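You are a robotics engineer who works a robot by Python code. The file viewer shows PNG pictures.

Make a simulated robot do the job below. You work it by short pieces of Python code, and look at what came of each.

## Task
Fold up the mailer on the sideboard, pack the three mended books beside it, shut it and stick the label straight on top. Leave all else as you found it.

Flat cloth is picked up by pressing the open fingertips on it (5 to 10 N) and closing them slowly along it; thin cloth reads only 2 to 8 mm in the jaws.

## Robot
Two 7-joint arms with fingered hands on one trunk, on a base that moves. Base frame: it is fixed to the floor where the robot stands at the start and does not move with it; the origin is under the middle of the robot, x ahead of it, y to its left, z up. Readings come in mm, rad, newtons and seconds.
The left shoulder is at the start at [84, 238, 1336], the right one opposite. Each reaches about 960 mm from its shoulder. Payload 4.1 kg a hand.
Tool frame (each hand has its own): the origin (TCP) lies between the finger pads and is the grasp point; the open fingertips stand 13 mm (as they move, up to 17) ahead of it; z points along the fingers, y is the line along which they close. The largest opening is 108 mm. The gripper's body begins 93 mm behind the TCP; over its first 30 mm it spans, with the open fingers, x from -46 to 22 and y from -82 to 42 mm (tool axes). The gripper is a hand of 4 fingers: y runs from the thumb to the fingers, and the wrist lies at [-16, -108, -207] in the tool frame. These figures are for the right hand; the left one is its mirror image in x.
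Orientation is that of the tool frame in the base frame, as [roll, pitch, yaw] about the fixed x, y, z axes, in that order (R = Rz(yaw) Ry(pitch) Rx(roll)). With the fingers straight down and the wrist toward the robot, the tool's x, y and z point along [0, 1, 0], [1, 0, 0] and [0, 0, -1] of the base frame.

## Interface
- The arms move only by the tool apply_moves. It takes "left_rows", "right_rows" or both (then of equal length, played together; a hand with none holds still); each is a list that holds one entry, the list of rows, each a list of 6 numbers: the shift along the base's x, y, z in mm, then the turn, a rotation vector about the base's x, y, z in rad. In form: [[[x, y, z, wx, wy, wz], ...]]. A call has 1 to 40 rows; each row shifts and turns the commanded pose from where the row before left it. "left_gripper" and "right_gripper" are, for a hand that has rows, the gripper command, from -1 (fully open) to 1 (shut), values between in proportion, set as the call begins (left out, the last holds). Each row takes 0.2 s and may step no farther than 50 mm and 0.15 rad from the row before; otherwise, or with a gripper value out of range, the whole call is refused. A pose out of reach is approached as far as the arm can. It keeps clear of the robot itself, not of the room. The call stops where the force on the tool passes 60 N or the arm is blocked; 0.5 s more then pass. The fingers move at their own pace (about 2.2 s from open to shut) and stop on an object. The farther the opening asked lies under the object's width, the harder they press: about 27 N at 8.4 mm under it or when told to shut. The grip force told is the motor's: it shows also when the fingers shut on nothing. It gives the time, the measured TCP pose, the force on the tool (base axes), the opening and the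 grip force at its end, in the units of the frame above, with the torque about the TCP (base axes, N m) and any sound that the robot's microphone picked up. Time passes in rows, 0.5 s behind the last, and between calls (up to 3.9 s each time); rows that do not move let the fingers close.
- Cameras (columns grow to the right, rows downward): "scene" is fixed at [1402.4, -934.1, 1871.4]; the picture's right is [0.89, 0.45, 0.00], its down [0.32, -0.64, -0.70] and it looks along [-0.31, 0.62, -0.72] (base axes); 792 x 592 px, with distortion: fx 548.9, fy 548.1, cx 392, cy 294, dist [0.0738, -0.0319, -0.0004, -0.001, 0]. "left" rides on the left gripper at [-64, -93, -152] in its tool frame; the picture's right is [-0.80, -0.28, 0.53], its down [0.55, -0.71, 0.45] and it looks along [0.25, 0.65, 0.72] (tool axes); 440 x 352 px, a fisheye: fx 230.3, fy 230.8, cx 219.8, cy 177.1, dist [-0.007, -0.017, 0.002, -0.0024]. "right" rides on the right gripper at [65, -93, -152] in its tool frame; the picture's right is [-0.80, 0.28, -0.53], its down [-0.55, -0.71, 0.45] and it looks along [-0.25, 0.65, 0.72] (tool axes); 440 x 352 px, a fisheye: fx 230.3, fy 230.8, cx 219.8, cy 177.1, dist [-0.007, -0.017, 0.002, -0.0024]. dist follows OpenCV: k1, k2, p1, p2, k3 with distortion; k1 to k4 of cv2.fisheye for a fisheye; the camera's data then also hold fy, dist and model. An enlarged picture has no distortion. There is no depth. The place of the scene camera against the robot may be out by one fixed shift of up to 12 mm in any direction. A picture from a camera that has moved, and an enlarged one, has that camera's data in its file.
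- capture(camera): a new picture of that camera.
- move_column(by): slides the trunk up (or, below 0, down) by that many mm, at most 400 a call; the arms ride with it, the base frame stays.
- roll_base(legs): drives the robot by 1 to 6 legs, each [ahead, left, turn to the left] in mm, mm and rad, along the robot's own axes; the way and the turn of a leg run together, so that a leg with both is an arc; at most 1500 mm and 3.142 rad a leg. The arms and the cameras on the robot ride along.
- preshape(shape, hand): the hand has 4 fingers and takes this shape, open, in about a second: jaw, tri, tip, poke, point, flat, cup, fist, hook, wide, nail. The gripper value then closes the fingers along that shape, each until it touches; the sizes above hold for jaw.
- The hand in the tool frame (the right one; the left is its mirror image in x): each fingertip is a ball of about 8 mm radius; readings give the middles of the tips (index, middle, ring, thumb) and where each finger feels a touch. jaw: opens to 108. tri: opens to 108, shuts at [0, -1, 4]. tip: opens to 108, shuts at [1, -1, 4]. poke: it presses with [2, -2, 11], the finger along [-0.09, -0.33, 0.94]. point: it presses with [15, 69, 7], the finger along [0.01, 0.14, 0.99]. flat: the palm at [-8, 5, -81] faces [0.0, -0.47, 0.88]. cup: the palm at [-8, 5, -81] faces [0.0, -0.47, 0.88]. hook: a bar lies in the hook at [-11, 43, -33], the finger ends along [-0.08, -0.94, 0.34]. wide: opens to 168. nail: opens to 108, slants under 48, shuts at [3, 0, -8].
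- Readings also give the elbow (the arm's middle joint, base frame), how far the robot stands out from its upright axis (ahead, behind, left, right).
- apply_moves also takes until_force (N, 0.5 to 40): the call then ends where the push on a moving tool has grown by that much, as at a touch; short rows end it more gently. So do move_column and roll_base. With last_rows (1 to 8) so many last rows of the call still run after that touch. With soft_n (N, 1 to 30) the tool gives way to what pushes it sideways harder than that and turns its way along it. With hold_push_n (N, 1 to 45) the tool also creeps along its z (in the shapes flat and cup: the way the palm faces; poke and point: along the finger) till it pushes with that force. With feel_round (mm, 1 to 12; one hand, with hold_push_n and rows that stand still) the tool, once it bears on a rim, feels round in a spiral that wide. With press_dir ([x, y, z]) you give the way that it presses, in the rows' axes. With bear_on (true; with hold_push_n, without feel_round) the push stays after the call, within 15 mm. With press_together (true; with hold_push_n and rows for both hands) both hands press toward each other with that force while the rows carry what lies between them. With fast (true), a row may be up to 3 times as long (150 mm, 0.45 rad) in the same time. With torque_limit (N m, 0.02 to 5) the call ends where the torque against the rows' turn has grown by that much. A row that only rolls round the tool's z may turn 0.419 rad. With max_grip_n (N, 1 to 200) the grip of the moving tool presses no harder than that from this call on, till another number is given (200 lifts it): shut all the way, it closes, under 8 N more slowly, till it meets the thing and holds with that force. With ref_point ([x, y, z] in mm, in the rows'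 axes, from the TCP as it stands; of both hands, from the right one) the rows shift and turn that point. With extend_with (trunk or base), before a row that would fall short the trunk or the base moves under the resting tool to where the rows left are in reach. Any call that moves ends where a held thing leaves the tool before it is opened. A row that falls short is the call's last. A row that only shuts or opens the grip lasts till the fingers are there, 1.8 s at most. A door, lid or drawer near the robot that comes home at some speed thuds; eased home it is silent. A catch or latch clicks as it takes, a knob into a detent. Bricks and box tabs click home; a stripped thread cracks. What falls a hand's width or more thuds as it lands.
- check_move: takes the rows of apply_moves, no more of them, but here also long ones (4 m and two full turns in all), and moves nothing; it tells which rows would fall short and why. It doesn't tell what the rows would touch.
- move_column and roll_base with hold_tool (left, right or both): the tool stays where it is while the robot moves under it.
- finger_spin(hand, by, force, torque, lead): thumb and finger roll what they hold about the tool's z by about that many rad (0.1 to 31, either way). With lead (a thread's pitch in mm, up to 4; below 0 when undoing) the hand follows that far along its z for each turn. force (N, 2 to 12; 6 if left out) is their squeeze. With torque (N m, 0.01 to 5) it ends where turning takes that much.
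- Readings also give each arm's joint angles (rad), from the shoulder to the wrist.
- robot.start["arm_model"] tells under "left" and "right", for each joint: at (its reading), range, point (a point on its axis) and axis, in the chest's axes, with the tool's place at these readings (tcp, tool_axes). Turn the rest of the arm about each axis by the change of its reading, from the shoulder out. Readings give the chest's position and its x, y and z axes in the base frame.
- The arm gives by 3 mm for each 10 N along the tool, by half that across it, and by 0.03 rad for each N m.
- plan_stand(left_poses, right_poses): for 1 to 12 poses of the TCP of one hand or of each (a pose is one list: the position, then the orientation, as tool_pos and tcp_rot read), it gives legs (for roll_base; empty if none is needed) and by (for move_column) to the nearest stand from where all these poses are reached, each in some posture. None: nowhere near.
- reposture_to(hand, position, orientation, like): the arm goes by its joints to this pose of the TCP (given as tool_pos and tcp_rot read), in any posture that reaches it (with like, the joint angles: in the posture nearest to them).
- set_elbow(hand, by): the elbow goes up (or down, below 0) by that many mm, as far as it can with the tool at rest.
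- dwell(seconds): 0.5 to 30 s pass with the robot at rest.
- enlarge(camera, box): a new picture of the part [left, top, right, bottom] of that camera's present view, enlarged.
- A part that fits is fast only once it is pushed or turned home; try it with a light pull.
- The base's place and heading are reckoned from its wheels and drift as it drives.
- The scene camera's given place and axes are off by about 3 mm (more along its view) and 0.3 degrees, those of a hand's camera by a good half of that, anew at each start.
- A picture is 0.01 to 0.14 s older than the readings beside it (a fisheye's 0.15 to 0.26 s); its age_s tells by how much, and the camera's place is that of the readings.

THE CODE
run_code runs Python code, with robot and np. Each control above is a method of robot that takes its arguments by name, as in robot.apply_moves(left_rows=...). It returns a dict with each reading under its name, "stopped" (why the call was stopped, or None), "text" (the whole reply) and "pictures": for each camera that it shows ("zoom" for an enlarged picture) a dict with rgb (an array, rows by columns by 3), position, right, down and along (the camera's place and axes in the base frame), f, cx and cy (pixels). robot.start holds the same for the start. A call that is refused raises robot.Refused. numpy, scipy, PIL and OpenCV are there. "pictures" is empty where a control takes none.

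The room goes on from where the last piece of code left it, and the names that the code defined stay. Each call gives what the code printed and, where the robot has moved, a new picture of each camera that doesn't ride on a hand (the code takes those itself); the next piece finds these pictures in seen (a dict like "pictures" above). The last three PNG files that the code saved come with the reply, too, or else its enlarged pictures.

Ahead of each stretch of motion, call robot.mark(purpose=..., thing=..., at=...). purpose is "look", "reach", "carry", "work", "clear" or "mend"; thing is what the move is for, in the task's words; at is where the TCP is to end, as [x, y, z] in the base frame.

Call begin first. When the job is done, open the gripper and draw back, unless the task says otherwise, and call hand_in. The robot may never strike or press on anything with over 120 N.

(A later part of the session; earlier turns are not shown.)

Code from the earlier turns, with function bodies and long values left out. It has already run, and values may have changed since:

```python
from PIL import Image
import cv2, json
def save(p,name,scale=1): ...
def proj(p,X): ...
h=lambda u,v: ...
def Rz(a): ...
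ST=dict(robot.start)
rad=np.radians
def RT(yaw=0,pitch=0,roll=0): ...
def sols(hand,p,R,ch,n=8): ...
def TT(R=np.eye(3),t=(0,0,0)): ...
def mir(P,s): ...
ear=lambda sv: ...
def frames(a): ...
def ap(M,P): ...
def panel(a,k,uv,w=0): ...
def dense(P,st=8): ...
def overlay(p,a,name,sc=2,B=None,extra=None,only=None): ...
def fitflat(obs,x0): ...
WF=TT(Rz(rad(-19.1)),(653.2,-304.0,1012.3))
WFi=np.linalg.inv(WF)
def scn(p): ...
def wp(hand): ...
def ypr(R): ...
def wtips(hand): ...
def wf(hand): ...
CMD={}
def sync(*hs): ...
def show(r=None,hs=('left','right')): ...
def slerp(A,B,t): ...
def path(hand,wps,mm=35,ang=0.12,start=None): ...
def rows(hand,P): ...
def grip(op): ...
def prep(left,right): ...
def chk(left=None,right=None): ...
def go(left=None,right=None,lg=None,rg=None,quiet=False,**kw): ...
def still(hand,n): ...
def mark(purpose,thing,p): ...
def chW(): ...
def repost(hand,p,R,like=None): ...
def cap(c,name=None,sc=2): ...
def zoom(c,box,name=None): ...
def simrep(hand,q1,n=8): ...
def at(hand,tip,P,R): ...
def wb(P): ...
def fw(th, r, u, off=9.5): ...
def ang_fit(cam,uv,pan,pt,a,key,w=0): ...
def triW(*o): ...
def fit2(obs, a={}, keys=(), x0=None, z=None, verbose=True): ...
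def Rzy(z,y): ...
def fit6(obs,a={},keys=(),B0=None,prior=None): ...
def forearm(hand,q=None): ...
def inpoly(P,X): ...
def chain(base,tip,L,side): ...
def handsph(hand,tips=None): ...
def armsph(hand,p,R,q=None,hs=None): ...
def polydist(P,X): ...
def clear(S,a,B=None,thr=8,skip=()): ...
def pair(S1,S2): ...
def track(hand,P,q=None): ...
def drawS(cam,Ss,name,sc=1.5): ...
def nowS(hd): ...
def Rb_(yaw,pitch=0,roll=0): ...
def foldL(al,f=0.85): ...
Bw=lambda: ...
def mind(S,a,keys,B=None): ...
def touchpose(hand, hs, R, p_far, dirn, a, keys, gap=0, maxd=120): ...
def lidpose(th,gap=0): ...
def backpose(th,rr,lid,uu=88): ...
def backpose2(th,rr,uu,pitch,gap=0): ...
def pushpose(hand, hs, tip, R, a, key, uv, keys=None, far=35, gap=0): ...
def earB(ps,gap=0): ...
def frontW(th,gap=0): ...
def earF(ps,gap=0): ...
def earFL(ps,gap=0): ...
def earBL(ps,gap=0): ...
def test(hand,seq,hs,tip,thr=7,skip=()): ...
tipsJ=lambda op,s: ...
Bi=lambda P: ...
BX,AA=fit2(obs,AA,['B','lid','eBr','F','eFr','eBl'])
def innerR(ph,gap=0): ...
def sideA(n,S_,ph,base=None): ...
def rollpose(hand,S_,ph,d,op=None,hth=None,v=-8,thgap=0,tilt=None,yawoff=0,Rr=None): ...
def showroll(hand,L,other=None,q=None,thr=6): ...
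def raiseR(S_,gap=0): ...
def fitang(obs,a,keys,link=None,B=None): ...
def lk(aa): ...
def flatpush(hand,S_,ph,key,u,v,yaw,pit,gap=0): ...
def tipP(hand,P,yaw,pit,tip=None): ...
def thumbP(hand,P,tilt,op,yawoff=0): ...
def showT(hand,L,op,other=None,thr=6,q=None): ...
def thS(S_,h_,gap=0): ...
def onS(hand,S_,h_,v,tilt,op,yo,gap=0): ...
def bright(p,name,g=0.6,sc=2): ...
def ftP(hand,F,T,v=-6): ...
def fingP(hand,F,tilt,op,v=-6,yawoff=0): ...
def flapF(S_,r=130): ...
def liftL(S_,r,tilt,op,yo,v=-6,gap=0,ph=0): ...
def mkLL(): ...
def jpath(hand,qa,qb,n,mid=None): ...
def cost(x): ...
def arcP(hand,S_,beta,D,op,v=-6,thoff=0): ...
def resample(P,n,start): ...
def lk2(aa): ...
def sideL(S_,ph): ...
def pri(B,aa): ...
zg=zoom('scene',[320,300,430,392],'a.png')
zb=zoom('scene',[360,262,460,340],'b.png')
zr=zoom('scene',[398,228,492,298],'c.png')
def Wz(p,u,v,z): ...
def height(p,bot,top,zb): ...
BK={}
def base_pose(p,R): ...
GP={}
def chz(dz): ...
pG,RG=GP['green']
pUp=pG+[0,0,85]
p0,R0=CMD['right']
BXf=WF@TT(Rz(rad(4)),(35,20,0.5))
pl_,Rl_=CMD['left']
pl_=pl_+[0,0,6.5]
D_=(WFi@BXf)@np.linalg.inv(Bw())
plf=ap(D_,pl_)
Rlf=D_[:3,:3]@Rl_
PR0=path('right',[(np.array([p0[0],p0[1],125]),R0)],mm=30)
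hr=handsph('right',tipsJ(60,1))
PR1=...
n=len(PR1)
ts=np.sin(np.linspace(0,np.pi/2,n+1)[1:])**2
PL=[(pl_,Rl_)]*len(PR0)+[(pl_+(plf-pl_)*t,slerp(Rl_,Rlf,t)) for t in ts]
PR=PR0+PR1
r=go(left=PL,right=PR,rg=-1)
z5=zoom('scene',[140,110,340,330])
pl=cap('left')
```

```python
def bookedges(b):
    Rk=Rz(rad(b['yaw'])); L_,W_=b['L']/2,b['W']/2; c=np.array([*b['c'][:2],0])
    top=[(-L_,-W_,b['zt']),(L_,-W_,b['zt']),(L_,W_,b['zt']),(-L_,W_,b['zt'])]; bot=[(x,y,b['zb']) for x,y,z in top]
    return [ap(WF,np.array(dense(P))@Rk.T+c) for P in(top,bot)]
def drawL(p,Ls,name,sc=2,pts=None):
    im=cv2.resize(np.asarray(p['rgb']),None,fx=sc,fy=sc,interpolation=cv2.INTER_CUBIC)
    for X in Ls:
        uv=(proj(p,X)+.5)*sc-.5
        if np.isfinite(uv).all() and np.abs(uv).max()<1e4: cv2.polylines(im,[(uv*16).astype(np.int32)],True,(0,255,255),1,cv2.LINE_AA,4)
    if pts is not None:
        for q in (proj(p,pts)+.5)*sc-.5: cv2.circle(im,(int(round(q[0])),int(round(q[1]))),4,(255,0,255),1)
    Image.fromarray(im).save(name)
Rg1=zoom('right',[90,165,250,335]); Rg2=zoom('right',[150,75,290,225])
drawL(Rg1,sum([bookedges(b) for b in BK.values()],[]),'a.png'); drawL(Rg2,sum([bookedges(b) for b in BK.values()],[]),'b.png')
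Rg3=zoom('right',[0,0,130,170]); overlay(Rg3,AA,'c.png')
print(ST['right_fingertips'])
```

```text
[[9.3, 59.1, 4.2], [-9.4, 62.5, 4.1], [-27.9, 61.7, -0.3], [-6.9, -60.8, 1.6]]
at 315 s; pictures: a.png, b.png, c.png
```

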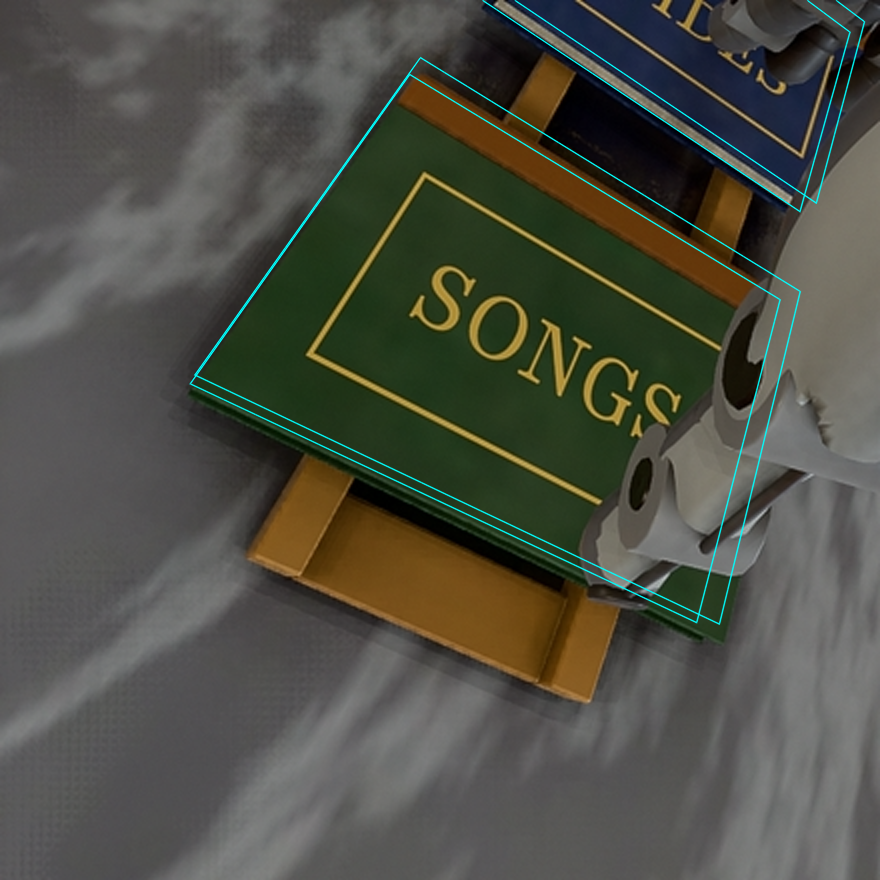

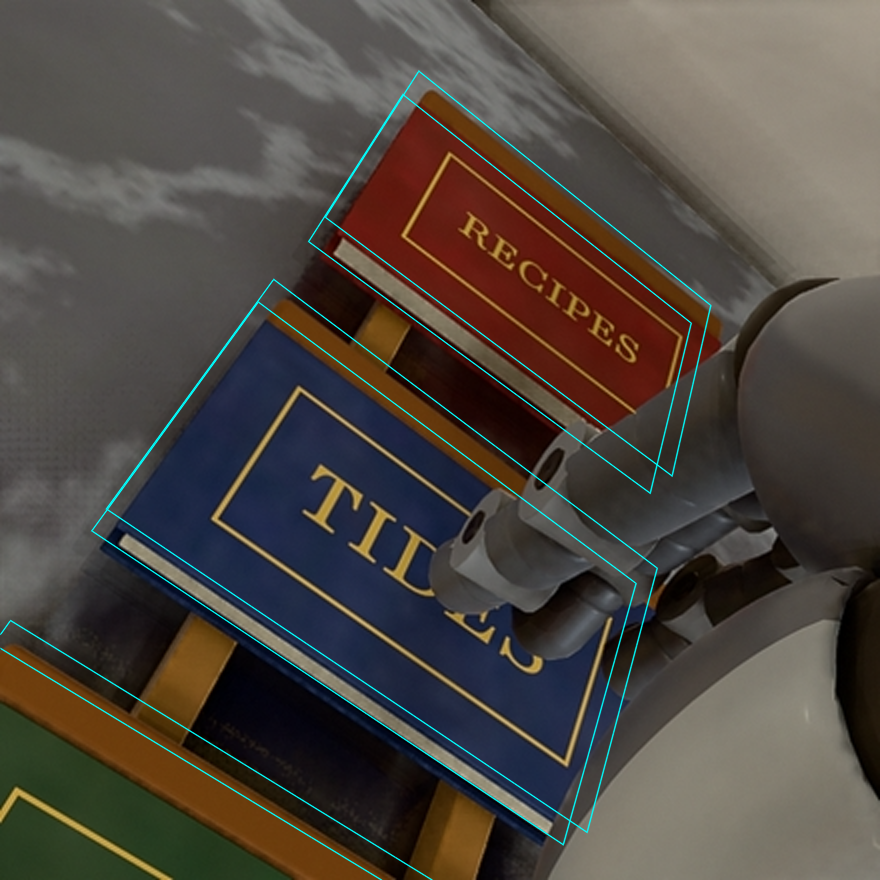

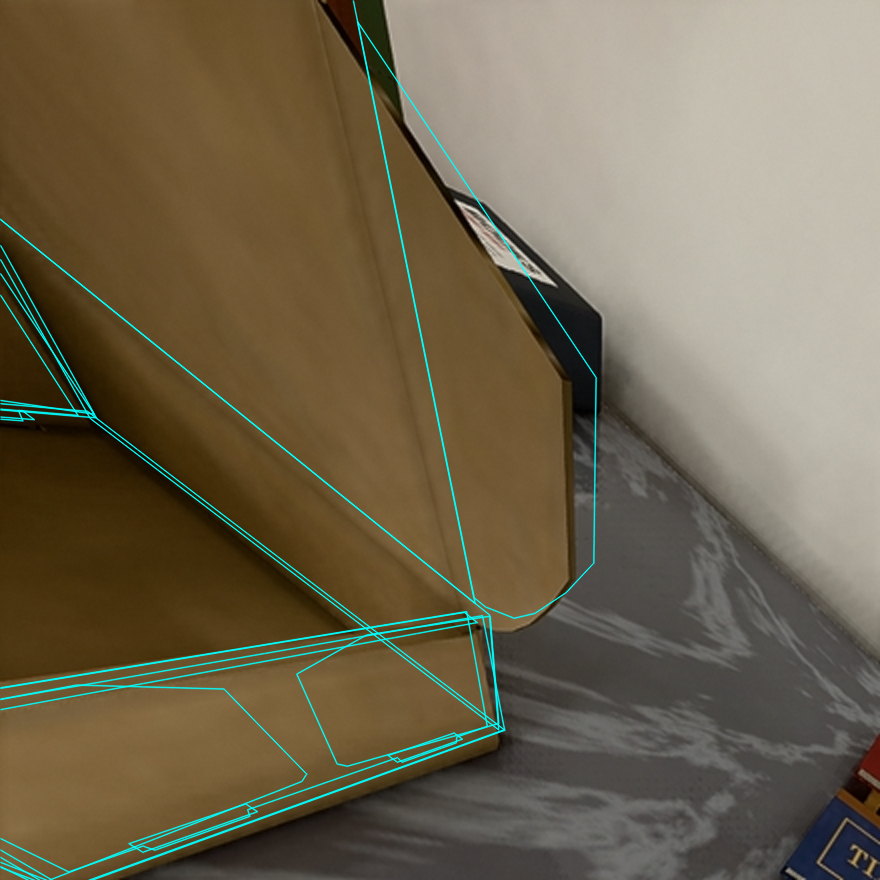

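```python
prs=[('g BL',zg,(165,246),Rg1,(308,354)),('g TL',zg,(271,135),Rg1,(424,174)),('rail L',zg,(128,377),Rg1,(249,556)),('rail R',zg,(376,514),Rg1,(588,702)),('b BL',zb,(177,264),Rg2,(213,519)),('b TL',zb,(288,152),Rg2,(299,388)),('b BR',zb,(508,432),Rg2,(568,765)),
     ('r BL',zr,(162,275),Rg2,(403,237)),('r TL',zr,(264,163),Rg2,(449,154)),('r TR',zr,(605,302),Rg2,(682,335))]
for nm,c1,a1,c2,a2 in prs:
    z_=14.5 if 'rail' in nm else 26
    print(nm,triW((c1,*a1),(c2,*h(*a2))),'scene',Wz(c1,*a1,z_).round(1),'hand',Wz(c2,*h(*a2),z_).round(1),'hand z-3',Wz(c2,*h(*a2),z_-3).round(1))
print(ap(WFi,Rg1['position']))
```

```text
g BL (array([354.5,  32. ,  31.8]), [0.9, 0.9]) scene [350.7  35.8  26. ] hand [354.2  32.6  26. ] hand z-3 [354.3  33.3  23. ]
g TL (array([344.5,  84.8,  32.3]), [1.1, 1.1]) scene [340.   89.5  26. ] hand [344.1  86.6  26. ] hand z-3 [344.  88.  23.]
rail L (array([375.5,  -2.9,  17.9]), [1.4, 1.4]) scene [373.8  -0.1  14.5] hand [375.2  -3.8  14.5] hand z-3 [375.5  -3.6  11.5]
rail R (array([464.6,  15.1,  17.9]), [1.9, 1.9]) scene [463.   18.7  14.5] hand [465.3  13.8  14.5] hand z-3 [466.7  14.2  11.5]
b BL (array([333. , 167.1,  32.8]), [1.3, 1.3]) scene [327.4 173.1  26. ] hand [332.8 171.1  26. ] hand z-3 [332.6 173.6  23. ]
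b TL (array([323.7, 220.5,  32.5]), [1.5, 1.5]) scene [317.8 226.9  26. ] hand [323.6 225.4  26. ] hand z-3 [323.2 228.6  23. ]
b BR (array([440.2, 186.6,  32.4]), [1.5, 1.5]) scene [435.8 192.8  26. ] hand [442.6 190.5  26. ] hand z-3 [443.8 193.2  23. ]
r BL (array([310.6, 301.6,  33.2]), [2.1, 2.1]) scene [303.1 309.8  26. ] hand [310.6 308.6  26. ] hand z-3 [310.1 312.9  23. ]
r TL (array([299. , 354.7,  32.8]), [2.3, 2.3]) scene [291.4 363.1  26. ] hand [299.2 362.3  26. ] hand z-3 [298.5 367.2  23. ]
r TR (array([400.4, 377. ,  33.3]), [2.1, 2.1]) scene [393.9 386.1  26. ] hand [402.7 385.9  26. ] hand z-3 [403.4 391.2  23. ]
[352.09 -22.95 259.9 ]
at 315 s; pictures: none, as the robot has not moved
```

```python
for nm,(dx,dy,dyaw) in dict(green=(3.8,-4.0,-0.7),blue=(6,-2.8,-0.6),red=(8,-2,-0.5)).items():
    BK[nm]['c']=BK[nm]['c']+[dx,dy,0]; BK[nm]['yaw']+=dyaw; BK[nm]['zt']=27; BK[nm]['zb']=15
obs=[(Rg3,*h(497,749),'Sr',(116,78),-3),(Rg3,*h(478,634),'Sr',(190,78),-3),(Rg3,*h(565,379),'Dr',(170,271),-1.5),(Rg3,*h(570,580),'Dr',(170,217),-1.5),
     (pl,*h(420,87),'F',(113.5,-150),-1.5),(pl,*h(586,283),'F',(-113.5,-150),-1.5),(pl,*h(626,391),'Sl',(-116,-78),-3),(z5,511,233,'lid',(106,300),-1.5),(z5,346,128,'lid',(-106,300),-1.5),(z5,306,128,'Dl',(-170,271),-1.5),(z5,217,360,'F',(-113.5,-150),-1.5),(z5,574,305,'Dr',(170,271),-1.5)]
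B_,a_=fit2(obs,AA,['F','B','lid'])
overlay(Rg3,a_,'a.png',B=B_); overlay(z5,a_,'b.png',B=B_,sc=1); overlay(pl,a_,'c.png',B=B_)
def Rhs(hand,psi,down=0):
    s=1 if hand=='right' else -1
    z=np.array([-s*np.cos(rad(psi)),np.sin(rad(psi)),0]); y=np.array([s*np.sin(rad(psi)),np.cos(rad(psi)),0])
    z=z*np.cos(rad(down))+np.array([0,0,-1])*np.sin(rad(down))
    return Bw()[:3,:3]@Rzy(z,y)
def dustP(hand,al,de,psi,d=50,y=250,back=0,down=10,a0=None):
    s=1 if hand=='right' else -1; a={**(a0 or AA),'Dr':al,'Dl':al}; a['lid']=a['lid']+de
    P=wb(panel(a,'Dr' if s>0 else 'Dl',[(s*(106+d),y)],-1.5)[0]); R=Rhs(hand,psi,down)
    return (P-R@[0,0,3.5+back],R),a
BX=B_; AA.update(F=a_['F'],B=a_['B'],lid=a_['lid'])
seq=[(0,0,-10,45),(0,0,-10,0),(25,0,10,0),(50,0,32,0),(75,0,52,0),(97,0,66,0),(97,20,66,0),(95,38,66,0)]
qq={}
for hd in('left','right'):
    so=sols(hd,*dustP(hd,*seq[0][:3],back=45)[0],chW(),n=8); print(hd,[(round(m,2),q,e.round()) for m,q,e in so[:2]]); qq[hd]=so[0][1]
for al,de,psi,bk in seq:
    SS={}
    for hd in('left','right'):
        P,a=dustP(hd,al,de,psi,back=bk); qq[hd]=track(hd,[P],qq[hd])[0]; SS[hd]=armsph(hd,*P,qq[hd],handsph(hd,tipsJ(3,1 if hd=='right' else -1)))
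    print(al,de,qq['left'],qq['right'],clear(SS['right'],{**a,'T':52},thr=14,skip=()),pair(SS['left'],SS['right']))
```

```text
pose [38.77 14.17  1.7 ] {'F': np.float64(88.3), 'B': np.float64(89.5), 'lid': np.float64(-0.1)} res mm [3.  1.4 2.1 0.5 1.7 1.5 3.3 2.1 2.4 0.8 1.1 0.3]
left [(np.float64(0.72), array([ 0.96,  1.27, -1.59,  1.79,  0.84,  0.55,  1.84]), array([-528., -235.,  382.])), (np.float64(0.71), array([ 1.09,  1.27, -1.76,  1.81,  0.98,  0.61,  1.74]), array([-522., -221.,  406.]))]
right [(np.float64(0.81), array([ 0.36,  0.76, -0.16,  1.7 ,  1.95, -0.91,  0.43]), array([ 522., -294.,  172.])), (np.float64(0.75), array([ 0.78,  1.18, -1.32,  1.6 ,  0.36,  0.61,  2.25]), array([ 589., -244.,  332.]))]
0 0 [ 0.95  1.27 -1.58  1.79  0.83  0.55  1.84] [ 0.36  0.73 -0.13  1.7   1.92 -0.94  0.44]  upper/upper:344
0 0 [ 0.89  1.21 -1.48  1.86  0.92  0.42  1.72] [ 0.34  0.68 -0.19  1.78  1.82 -0.86  0.52] tip0-Dr:-1 tip1-Dr:-0 tip3-Dr:-0 tip2-Dr:1 th-Dr:3 f0-Dr:7 f1-Dr:9 f2-Dr:10 tip0/tip0:288
25 0 [ 0.1   0.69 -0.38  2.14  0.76 -0.43  1.42] [ 0.13  0.66 -0.29  2.11  1.06 -0.52  1.15] tip0-Dr:-1 tip3-Dr:-0 tip1-Dr:-0 tip2-Dr:1 th-Dr:2 f0-Dr:7 f1-Dr:9 f2-Dr:11 tip3/tip3:283
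50 0 [-0.08  0.17 -0.31  2.26  0.07 -0.7   1.54] [-0.05  0.18 -0.24  2.25  0.26 -0.72  1.41] tip0-Dr:-2 tip3-Dr:-1 tip1-Dr:-1 th-Dr:2 tip2-Dr:2 f0-Dr:7 f1-Dr:9 f2-Dr:11 tip3/tip3:249
75 0 [-0.21 -0.24 -0.38  2.18 -0.57 -0.64  1.69] [-0.18 -0.21 -0.33  2.21 -0.38 -0.66  1.55] tip0-Dr:-2 tip3-Dr:-1 tip1-Dr:-1 th-Dr:0 tip2-Dr:2 f0-Dr:7 f1-Dr:9 f2-Dr:11 fore/fore:130
97 0 [-0.2  -0.26 -0.5   2.01 -1.2  -0.74  2.26] [-0.2  -0.26 -0.45  2.04 -1.05 -0.67  2.13] tip0-Dr:-3 tip3-Dr:-2 th-Dr:-2 tip1-Dr:-1 tip2-Dr:2 f0-Dr:6 f1-Dr:9 f2-Dr:12 fore/fore:2
97 20 [-0.27 -0.15 -0.57  2.02 -1.29 -0.76  2.43] [-0.29 -0.18 -0.51  2.05 -1.16 -0.65  2.29] tip0-Dr:-3 tip3-Dr:-2 th-Dr:-1 tip1-Dr:-1 tip2-Dr:3 f0-Dr:6 f1-Dr:9 f2-Dr:13 fore/fore:14
95 38 [-0.32 -0.08 -0.6   1.99 -1.37 -0.76  2.6 ] [-0.36 -0.13 -0.51  2.02 -1.28 -0.6   2.47] tip0-Dr:-3 tip3-Dr:-1 th-Dr:-1 tip1-Dr:-1 tip2-Dr:4 f0-Dr:6 f1-Dr:9 tip2-Rr:11 tip2-Sr:11 tip2-Ir:11 f2-Rr:13 f2-Sr:13 f2-Dr:13 fore/fore:31
at 315 s; pictures: a.png, b.png, c.png
```

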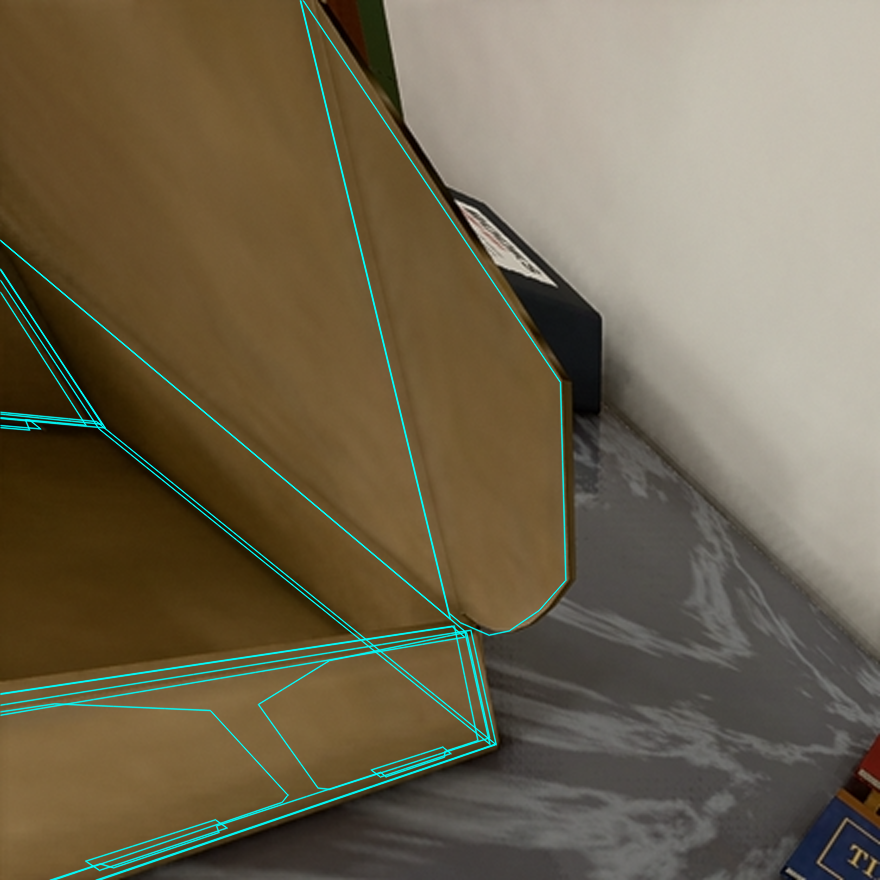

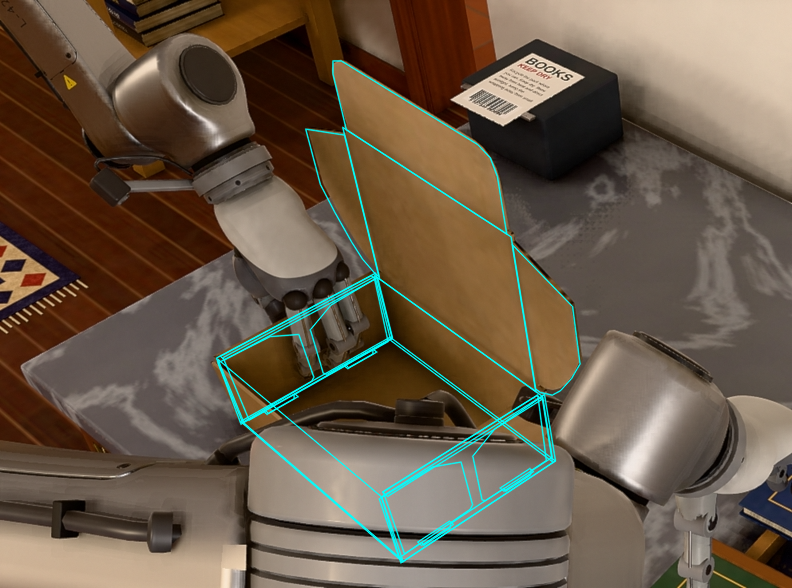

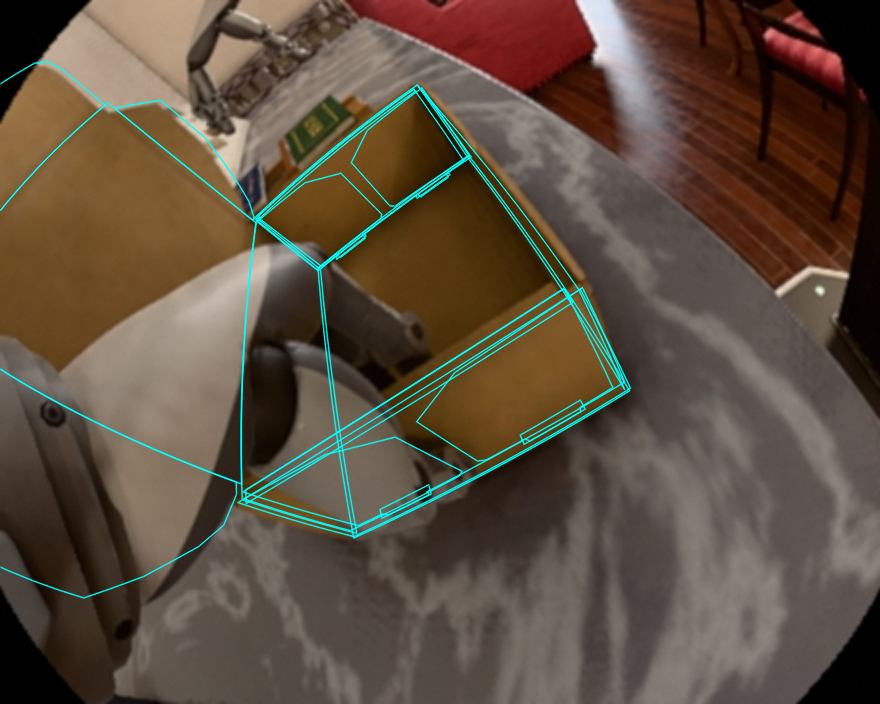

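```python
def gripB(nm,dz=0):
    b=BK[nm]; R=RT(b['yaw'],0); return np.array([*b['c'][:2],24.5+dz])+R@[9,-0.3,0],R
PKl=dustP('left',0,0,-15,d=48,back=60)[0]
sync('left'); p,R=CMD['left']
PL=[(p,R)]*2+path('left',[(p+[0,0,78],R,26),(wb([-165,5,150]),slerp(R,PKl[1],.35)),(wb([-215,45,180]),slerp(R,PKl[1],.75)),PKl],mm=30,ang=0.14)
hl=handsph('left',tipsJ(36,-1))
for P,q in zip(PL,track('left',PL)): print(Bi(P[0]).round(),q,clear(armsph('left',*P,q,hl),AA,thr=10))
PR=path('right',[gripB('green',22)],mm=25); print(gripB('green'))
c=chk(left=PL,right=PR+[PR[-1]]*(len(PL)-len(PR)))
```

```text
[-112.   -2.   27.] [ 1.54  0.9  -2.26  1.82  0.02  0.17  1.21] 
[-112.   -2.   27.] [ 1.54  0.9  -2.26  1.81 -0.02  0.17  1.25] 
[-112.   -2.   53.] [ 1.6   0.92 -2.27  1.84 -0.07  0.2   1.33] 
[-112.   -2.   79.] [ 1.65  0.95 -2.28  1.86 -0.12  0.22  1.41] 
[-112.   -2.  105.] [ 1.7   0.97 -2.28  1.88 -0.18  0.26  1.49] 
[-123.   -1.  114.] [ 1.63  1.04 -2.2   1.85 -0.2   0.35  1.57] 
[-133.    1.  123.] [ 1.56  1.1  -2.11  1.82 -0.21  0.42  1.63] 
[-144.    2.  132.] [ 1.48  1.15 -2.03  1.79 -0.19  0.49  1.69] 
[-154.    4.  141.] [ 1.41  1.19 -1.95  1.77 -0.17  0.55  1.74] f2-Dl:9
[-165.    5.  150.] [ 1.34  1.23 -1.88  1.76 -0.13  0.6   1.79] f2-Dl:3
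[-173.   12.  155.] [ 1.27  1.24 -1.82  1.72 -0.08  0.64  1.83] f2-Dl:-5 f1-Dl:8
[-182.   18.  160.] [ 1.21  1.25 -1.76  1.7  -0.02  0.68  1.86] f2-Dl:-7 f1-Dl:-3
[-190.   25.  165.] [ 1.16  1.26 -1.72  1.68  0.04  0.71  1.9 ] f1-Dl:-6 f2-Dl:-2
[-198.   32.  170.] [ 1.11  1.27 -1.69  1.66  0.11  0.73  1.93] f1-Dl:-0 f0-Dl:8 f2-Dl:9
[-207.   38.  175.] [ 1.07  1.28 -1.66  1.65  0.18  0.74  1.97] f1-Dl:8 f0-Dl:10
[-215.   45.  180.] [ 1.03  1.29 -1.63  1.65  0.25  0.75  2.  ] 
[-215.   57.  181.] [ 1.01  1.27 -1.61  1.63  0.32  0.74  2.03] 
[-215.   70.  181.] [ 0.98  1.26 -1.59  1.62  0.4   0.73  2.06] 
[-215.   82.  182.] [ 0.96  1.24 -1.57  1.62  0.48  0.71  2.08] 
[-214.   95.  183.] [ 0.94  1.23 -1.56  1.63  0.56  0.68  2.1 ] 
(array([396.54,  72.79,  24.5 ]), array([[-0.98, -0.18,  0.  ],
       [-0.18,  0.98,  0.  ],
       [ 0.  ,  0.  , -1.  ]]))
check 20 rows: every row is in reach
left fingertips at the last pose, as now bent (base frame): [[524.0, -144.0, 1205.0], [521.0, -141.0, 1184.0], [517.0, -136.0, 1169.0], [512.0, -159.0, 1196.0]]
right fingertips at the last pose, as now bent (base frame): [[1052.0, -304.0, 1054.0], [1070.0, -304.0, 1054.0], [1089.0, -307.0, 1059.0], [1050.0, -425.0, 1056.0]]
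at 315 s; pictures: scene
```

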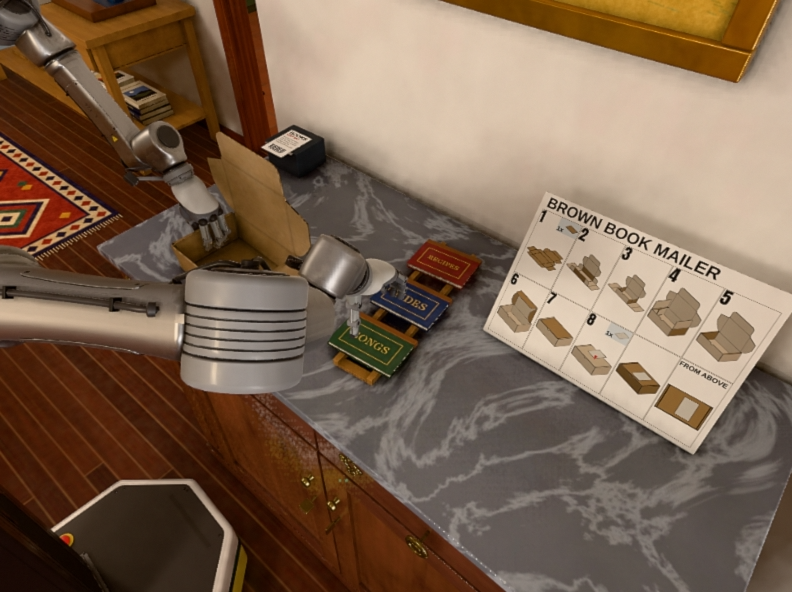

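```python
PL=[(p,R)]*2+path('left',[(p+[0,0,78],R,26),(wb([-190,-12,145]),slerp(R,PKl[1],.35)),(wb([-232,28,178]),slerp(R,PKl[1],.72)),PKl],mm=30,ang=0.14)
print([clear(armsph('left',*P,None,hl),AA,thr=12) for P in PL])
PR=[CMD['right']]*(len(PL)-6)+path('right',[gripB('green',20)],mm=11)[-6:] if False else None
PRm=path('right',[gripB('green',20)],mm=14); PR=PRm+[PRm[-1]]*(len(PL)-len(PRm))
mark('reach','green book SONGS',gripB('green')[0])
r=go(left=PL,right=PR,lg=grip(36))
def tipsB(hand): return ap(WF,wtips(hand))
pr=zoom('right',[60,110,300,352]); drawL(pr,bookedges(BK['green']),'a.png',pts=tipsB('right'))
pl=cap('left'); overlay(pl,AA,'b.png')
print(wtips('right').round(1))
```

```text
['', '', '', '', '', '', '', '', '', '', '', '', '', '', '', '', '', '', '']
t 320.4 stopped: None ["left joints allow a turn about the tool's z of: [1.571, -0.873]", "right joints allow a turn about the tool's z of: [2.094, -6.283]"]
  L [-180.   100.5  182.7] ypr [-11.   -2.2 -80.2] err [-1.7 -2.  -0.3] F [-0.2 -0.3 -0.9] open 35.2 g 0.1 q [ 1.27  1.23 -2.02  1.7   0.93  0.81  1.84] elb [-504. -197.  432.]
  R [396.5  74.6  45. ] ypr [10.6  0.  -0.4] err [-0.   1.8  0.5] F [-0.2  0.3 -0.2] open 105.0 g 0.1 q [ 1.24  1.39 -1.96  1.98  0.28 -0.5   1.6 ] elb [ 604. -248.  452.]
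[[376.5 130.9  40.8]
 [394.3 137.7  41. ]
 [412.6 140.3  45.5]
 [414.6  16.1  43.4]]
at 320 s; pictures: scene, a.png, b.png
```

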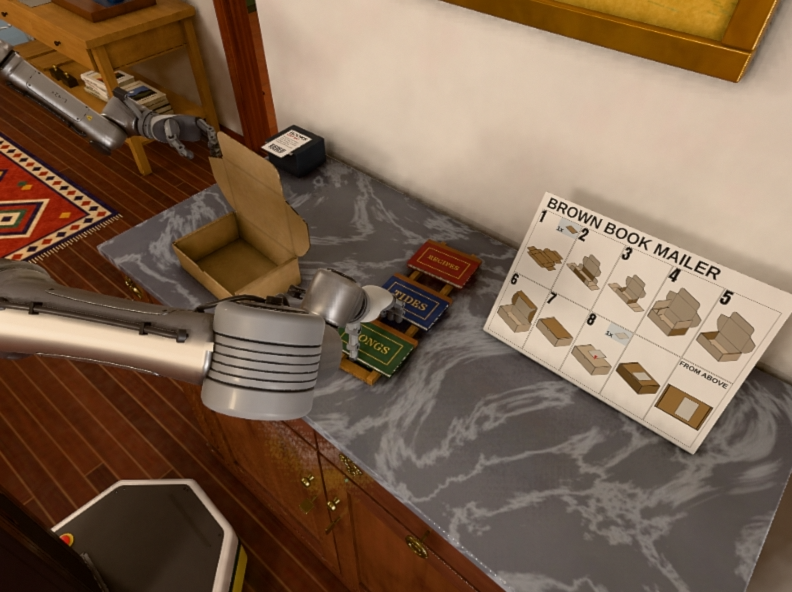

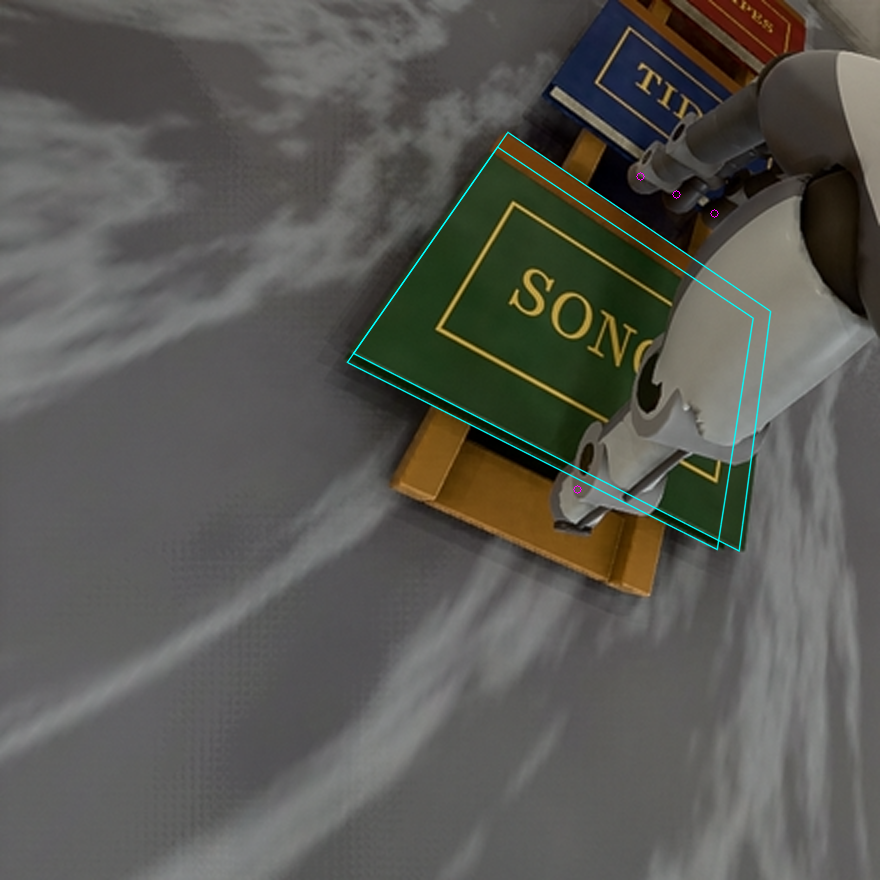

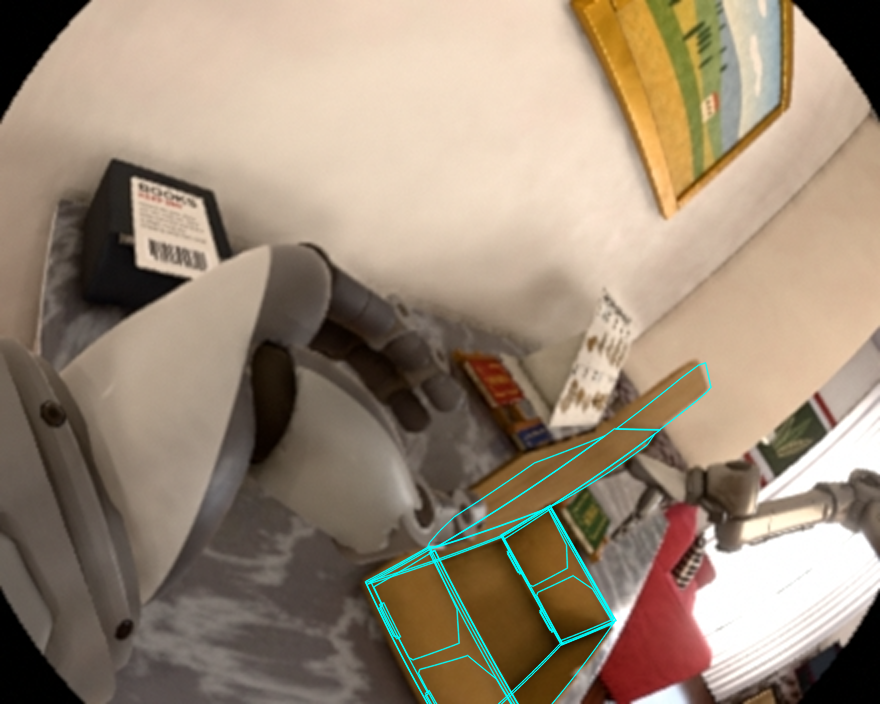

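```python
Ld1=zoom('left',[30,65,130,165]); save(Ld1,'c.png',2)
pg,Rg=gripB('green'); pg=pg+[0,-0.6,-0.5]
r=go(right=path('right',[(pg,Rg)],mm=7),until_force=5)
if not r['stopped']:
    r=go(right=still('right',3),rg=grip(80),max_grip_n=20)
pr=zoom('right',[60,110,300,352]); drawL(pr,bookedges(BK['green']),'a.png',pts=tipsB('right'))
print(wtips('right').round(1))
```

```text
t 321.7 stopped: None ['right_touch: [[8.8, 50.1, -2.9], -, -, -]', "right joints allow a turn about the tool's z of: [2.094, -6.283]"]
  R [395.4  73.6  23.9] ypr [10.6  0.1 -0.4] err [-1.2  1.4 -0.1] F [0.3 0.7 0.3] open 105.0 g 0.0 q [ 1.18  1.36 -1.93  1.94  0.23 -0.49  1.63] elb [ 603. -246.  434.]
t 323.0 stopped: None ['left_mean force: [-0.06, 0.17, 0.01]', 'right_mean force: [-0.08, -0.27, 0.22]', 'right_touch: [[8.6, 50.6, -3.0], [-9.2, 50.8, 4.4], [-28.0, 51.2, -0.7], [-6.1, -48.9, -1.6]]', "right joints allow a turn about the tool's z of: [2.094, -6.283]"]
  R [395.8  72.9  23.6] ypr [10.6  0.  -0.4] err [-0.7  0.7 -0.4] F [0.9 0.1 0.2] open 99.9 g 19.2 q [ 1.18  1.36 -1.93  1.94  0.23 -0.49  1.63] elb [ 602. -245.  439.]
[[377.3 127.4  17.9]
 [394.7 129.1  19.6]
 [413.7 133.1  23.6]
 [412.5  20.2  21.2]]
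at 323 s; pictures: scene, c.png, a.png
```

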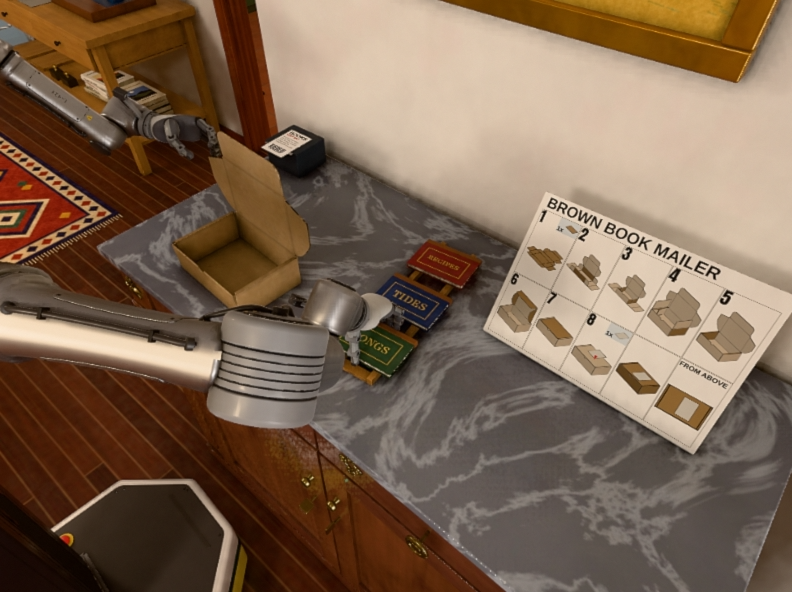

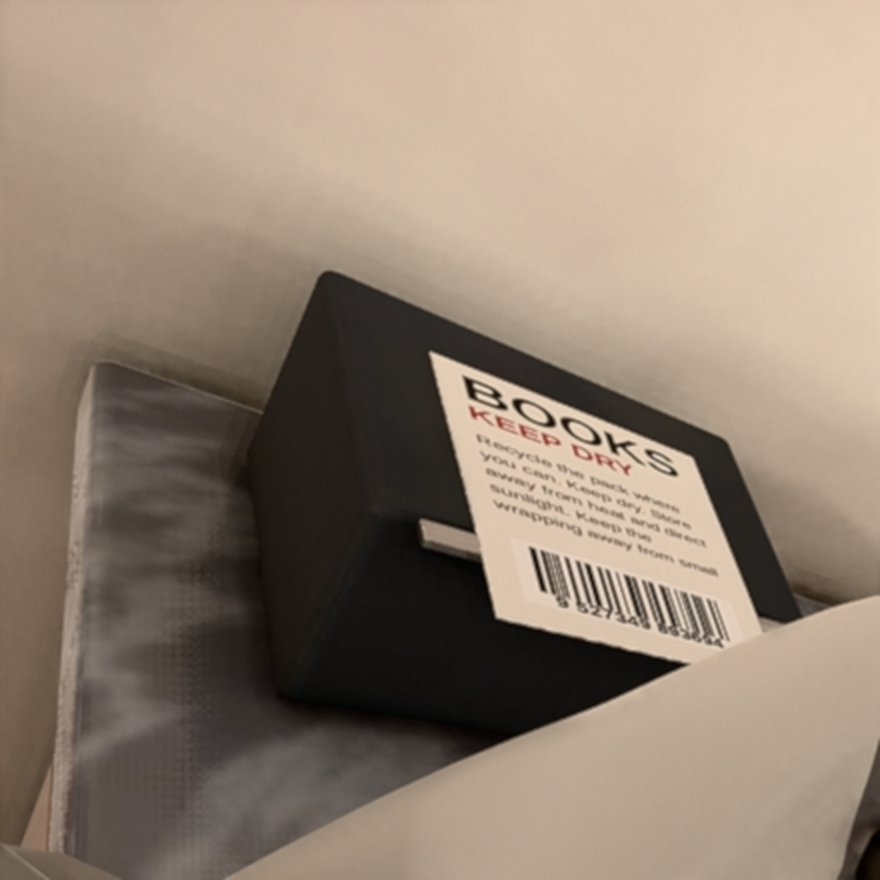

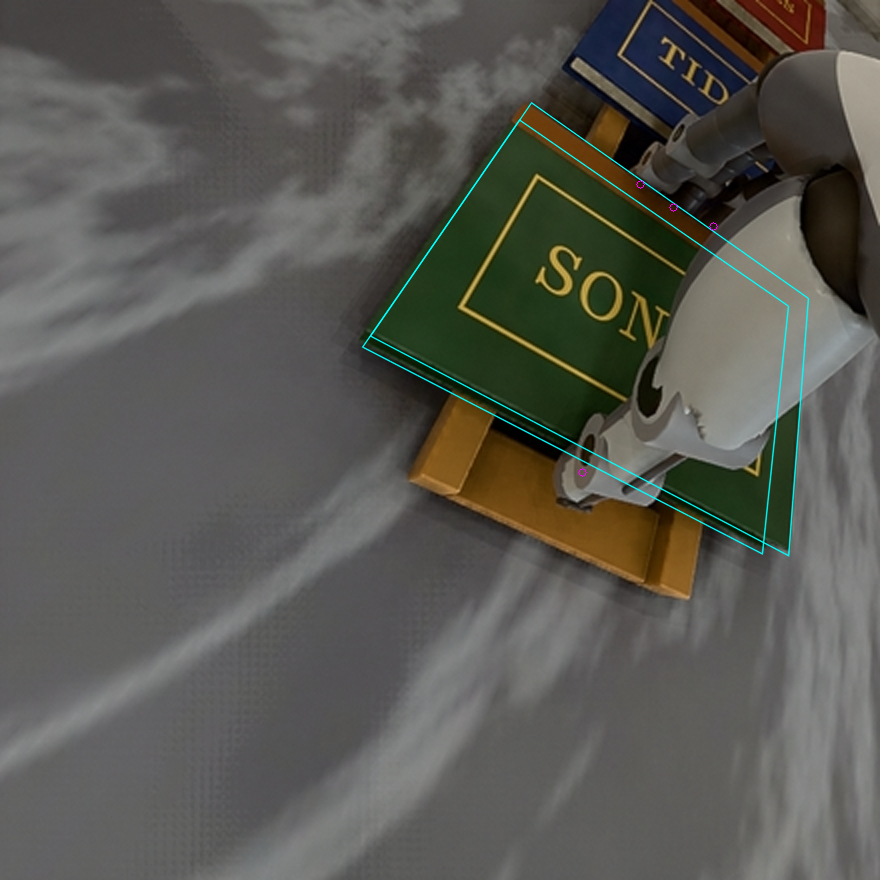

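```python
def overbox(z,v=-3.5,u=-9): return wb([u,v,z]),Rb_(0,0)
def carry():
    p,R=CMD['right']; Pe=overbox(100,-8)
    return path('right',[(p+[0,0,25],R,12),(p+[-15,-8,70],R,30),(wb([240,-12,120]),slerp(R,Pe[1],.5)),(wb([90,-20,122]),slerp(R,Pe[1],.9)),(wb([10,-14,115]),Pe[1],30),(*Pe,20)],mm=40)
PR=carry(); hr=handsph('right',tipsJ(100,1))
print([clear(armsph('right',*P,q,hr),AA,thr=10) for P,q in zip(PR,track('right',PR))])
mark('carry','green book SONGS',overbox(13)[0])
r=go(right=PR+[PR[-1]]*2)
pr=cap('right'); overlay(pr,AA,'a.png')
z5=zoom('scene',[160,120,330,320]); overlay(z5,AA,'b.png',sc=1)
pl=zoom('left',[170,170,370,352]); overlay(pl,AA,'c.png')
```

```text
['tip0-books:-8 tip1-books:-8 tip2-books:-8 tip3-books:-8 f1-books:-4 f0-books:-3 th-books:-2 f2-books:0', 'tip0-books:-4 tip1-books:-4 tip3-books:-3 tip2-books:-0 f1-books:5 f0-books:6 th-books:6 f2-books:9', 'tip0-books:4 tip1-books:4 tip3-books:6 tip2-books:8', '', '', '', '', '', '', '', '', '', '', '', '', 'f1-lid:10', 'f1-lid:7']
t 328.1 stopped: None ['left_mean force: [-0.07, 0.03, -0.4]', 'right_mean force: [0.14, 0.34, -1.43]', 'right_touch: [[8.2, 50.8, -2.7], [-9.0, 51.5, 3.8], [-27.2, 51.2, 0.5], [-6.8, -49.9, -1.5]]', "right joints allow a turn about the tool's z of: [1.047, -4.712]"]
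  R [ 30.9   7.1 100. ] ypr [ 1.9  0.  -0.1] err [ 0.9  1.2 -0.5] F [-0.3  0.4 -1.4] open 100.5 g 19.9 q [ 1.5   0.62 -1.85  2.22  0.6  -1.41  2.14] elb [364. -60. 434.]
at 328 s; pictures: scene, a.png, b.png, c.png
```

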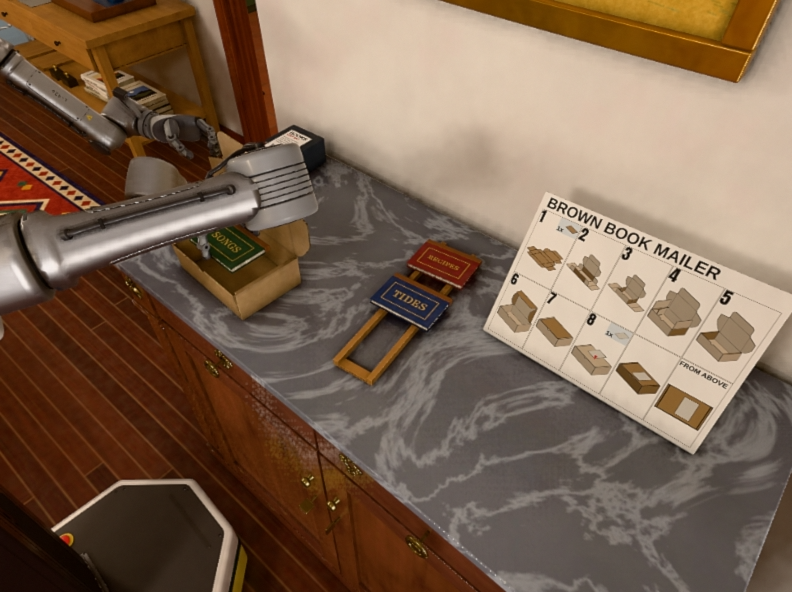

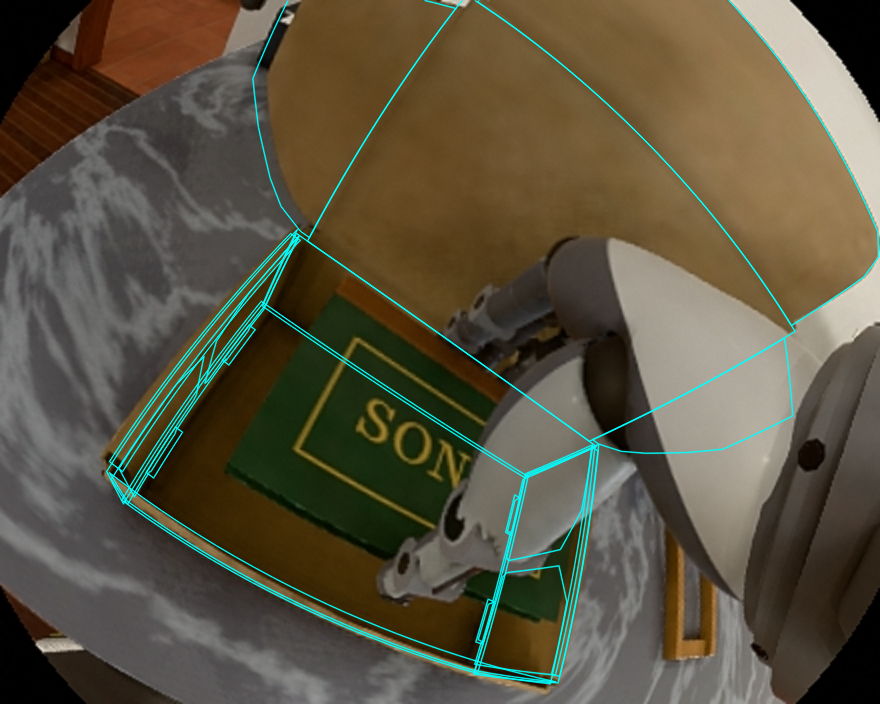

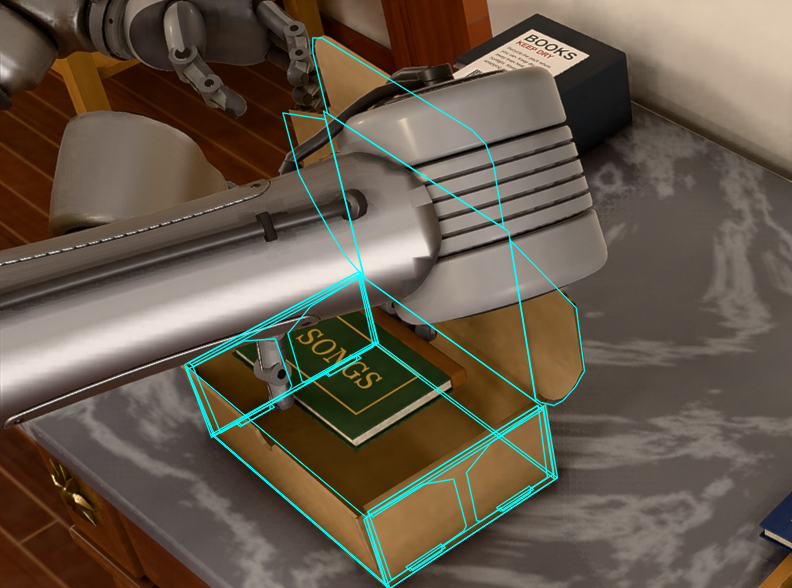

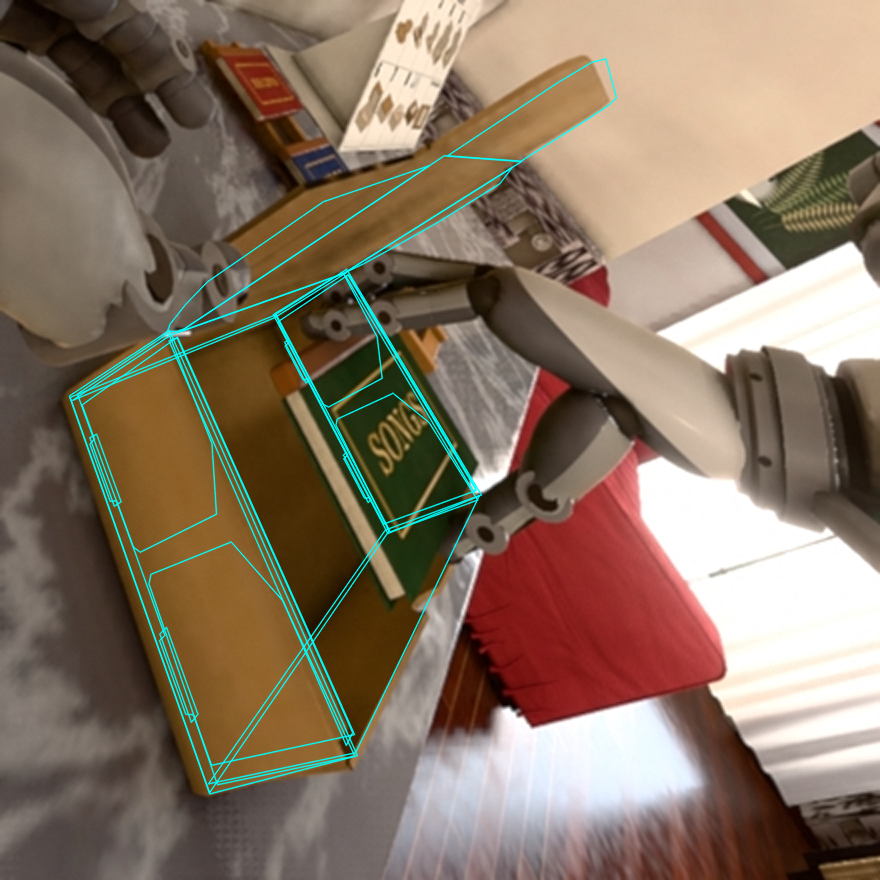

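```python
r=go(right=path('right',[(*overbox(75,-5),14),(*overbox(26,-4),14)]))
if not r['stopped'] and np.linalg.norm(wf('right'))<4:
    r=go(right=path('right',[overbox(11,-4)],mm=3),until_force=3)
print(Bi(wtips('right')).round(1))
pr=cap('right'); overlay(pr,AA,'a.png')
pl=zoom('left',[170,170,370,352]); overlay(pl,AA,'c.png')
```

```text
t 329.8 stopped: None ['right_touch: [[9.5, 50.9, -1.7], [-9.6, 51.0, 5.1], [-27.7, 50.8, 0.2], [-6.1, -49.3, -0.3]]', "right joints allow a turn about the tool's z of: [1.222, -5.411]"]
  R [29.5 11.4 26.3] ypr [ 1.9  0.  -0.2] err [-0.4  1.5 -0.2] F [ 0.5 -0.7 -2. ] open 100.4 g 20.0 q [ 1.4   0.56 -1.91  2.1   0.48 -1.36  2.15] elb [357. -64. 376.]
t 331.5 stopped: stopped in row 5 (right hand): the force on the tool changed by as much as was asked; the commanded pose now lies on the row's line, as far along as the tool got ['right_touch: [[8.4, 50.6, -1.8], [-10.5, 52.6, 5.4], [-27.5, 51.0, -0.2], [-5.8, -49.7, -1.9]]', "right joints allow a turn about the tool's z of: [1.222, -5.411]", "stopped in row 5 (right hand): the force on the tool changed by as much as was asked; the commanded pose now lies on the row's line, as far along as the tool got"]
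  R [29.4 10.8 15.3] ypr [ 1.3  0.1 -0.2] err [0. 0. 0.] F [-0.6 -0.  -0.3] open 100.2 g 19.8 q [ 1.37  0.55 -1.92  2.08  0.46 -1.36  2.16] elb [357. -66. 366.]
[[-18.2  55.7   9.6]
 [ -0.1  52.3  10.9]
 [ 18.2  53.3  15. ]
 [ -3.2 -58.   12.3]]
at 332 s; pictures: scene, a.png, c.png
```

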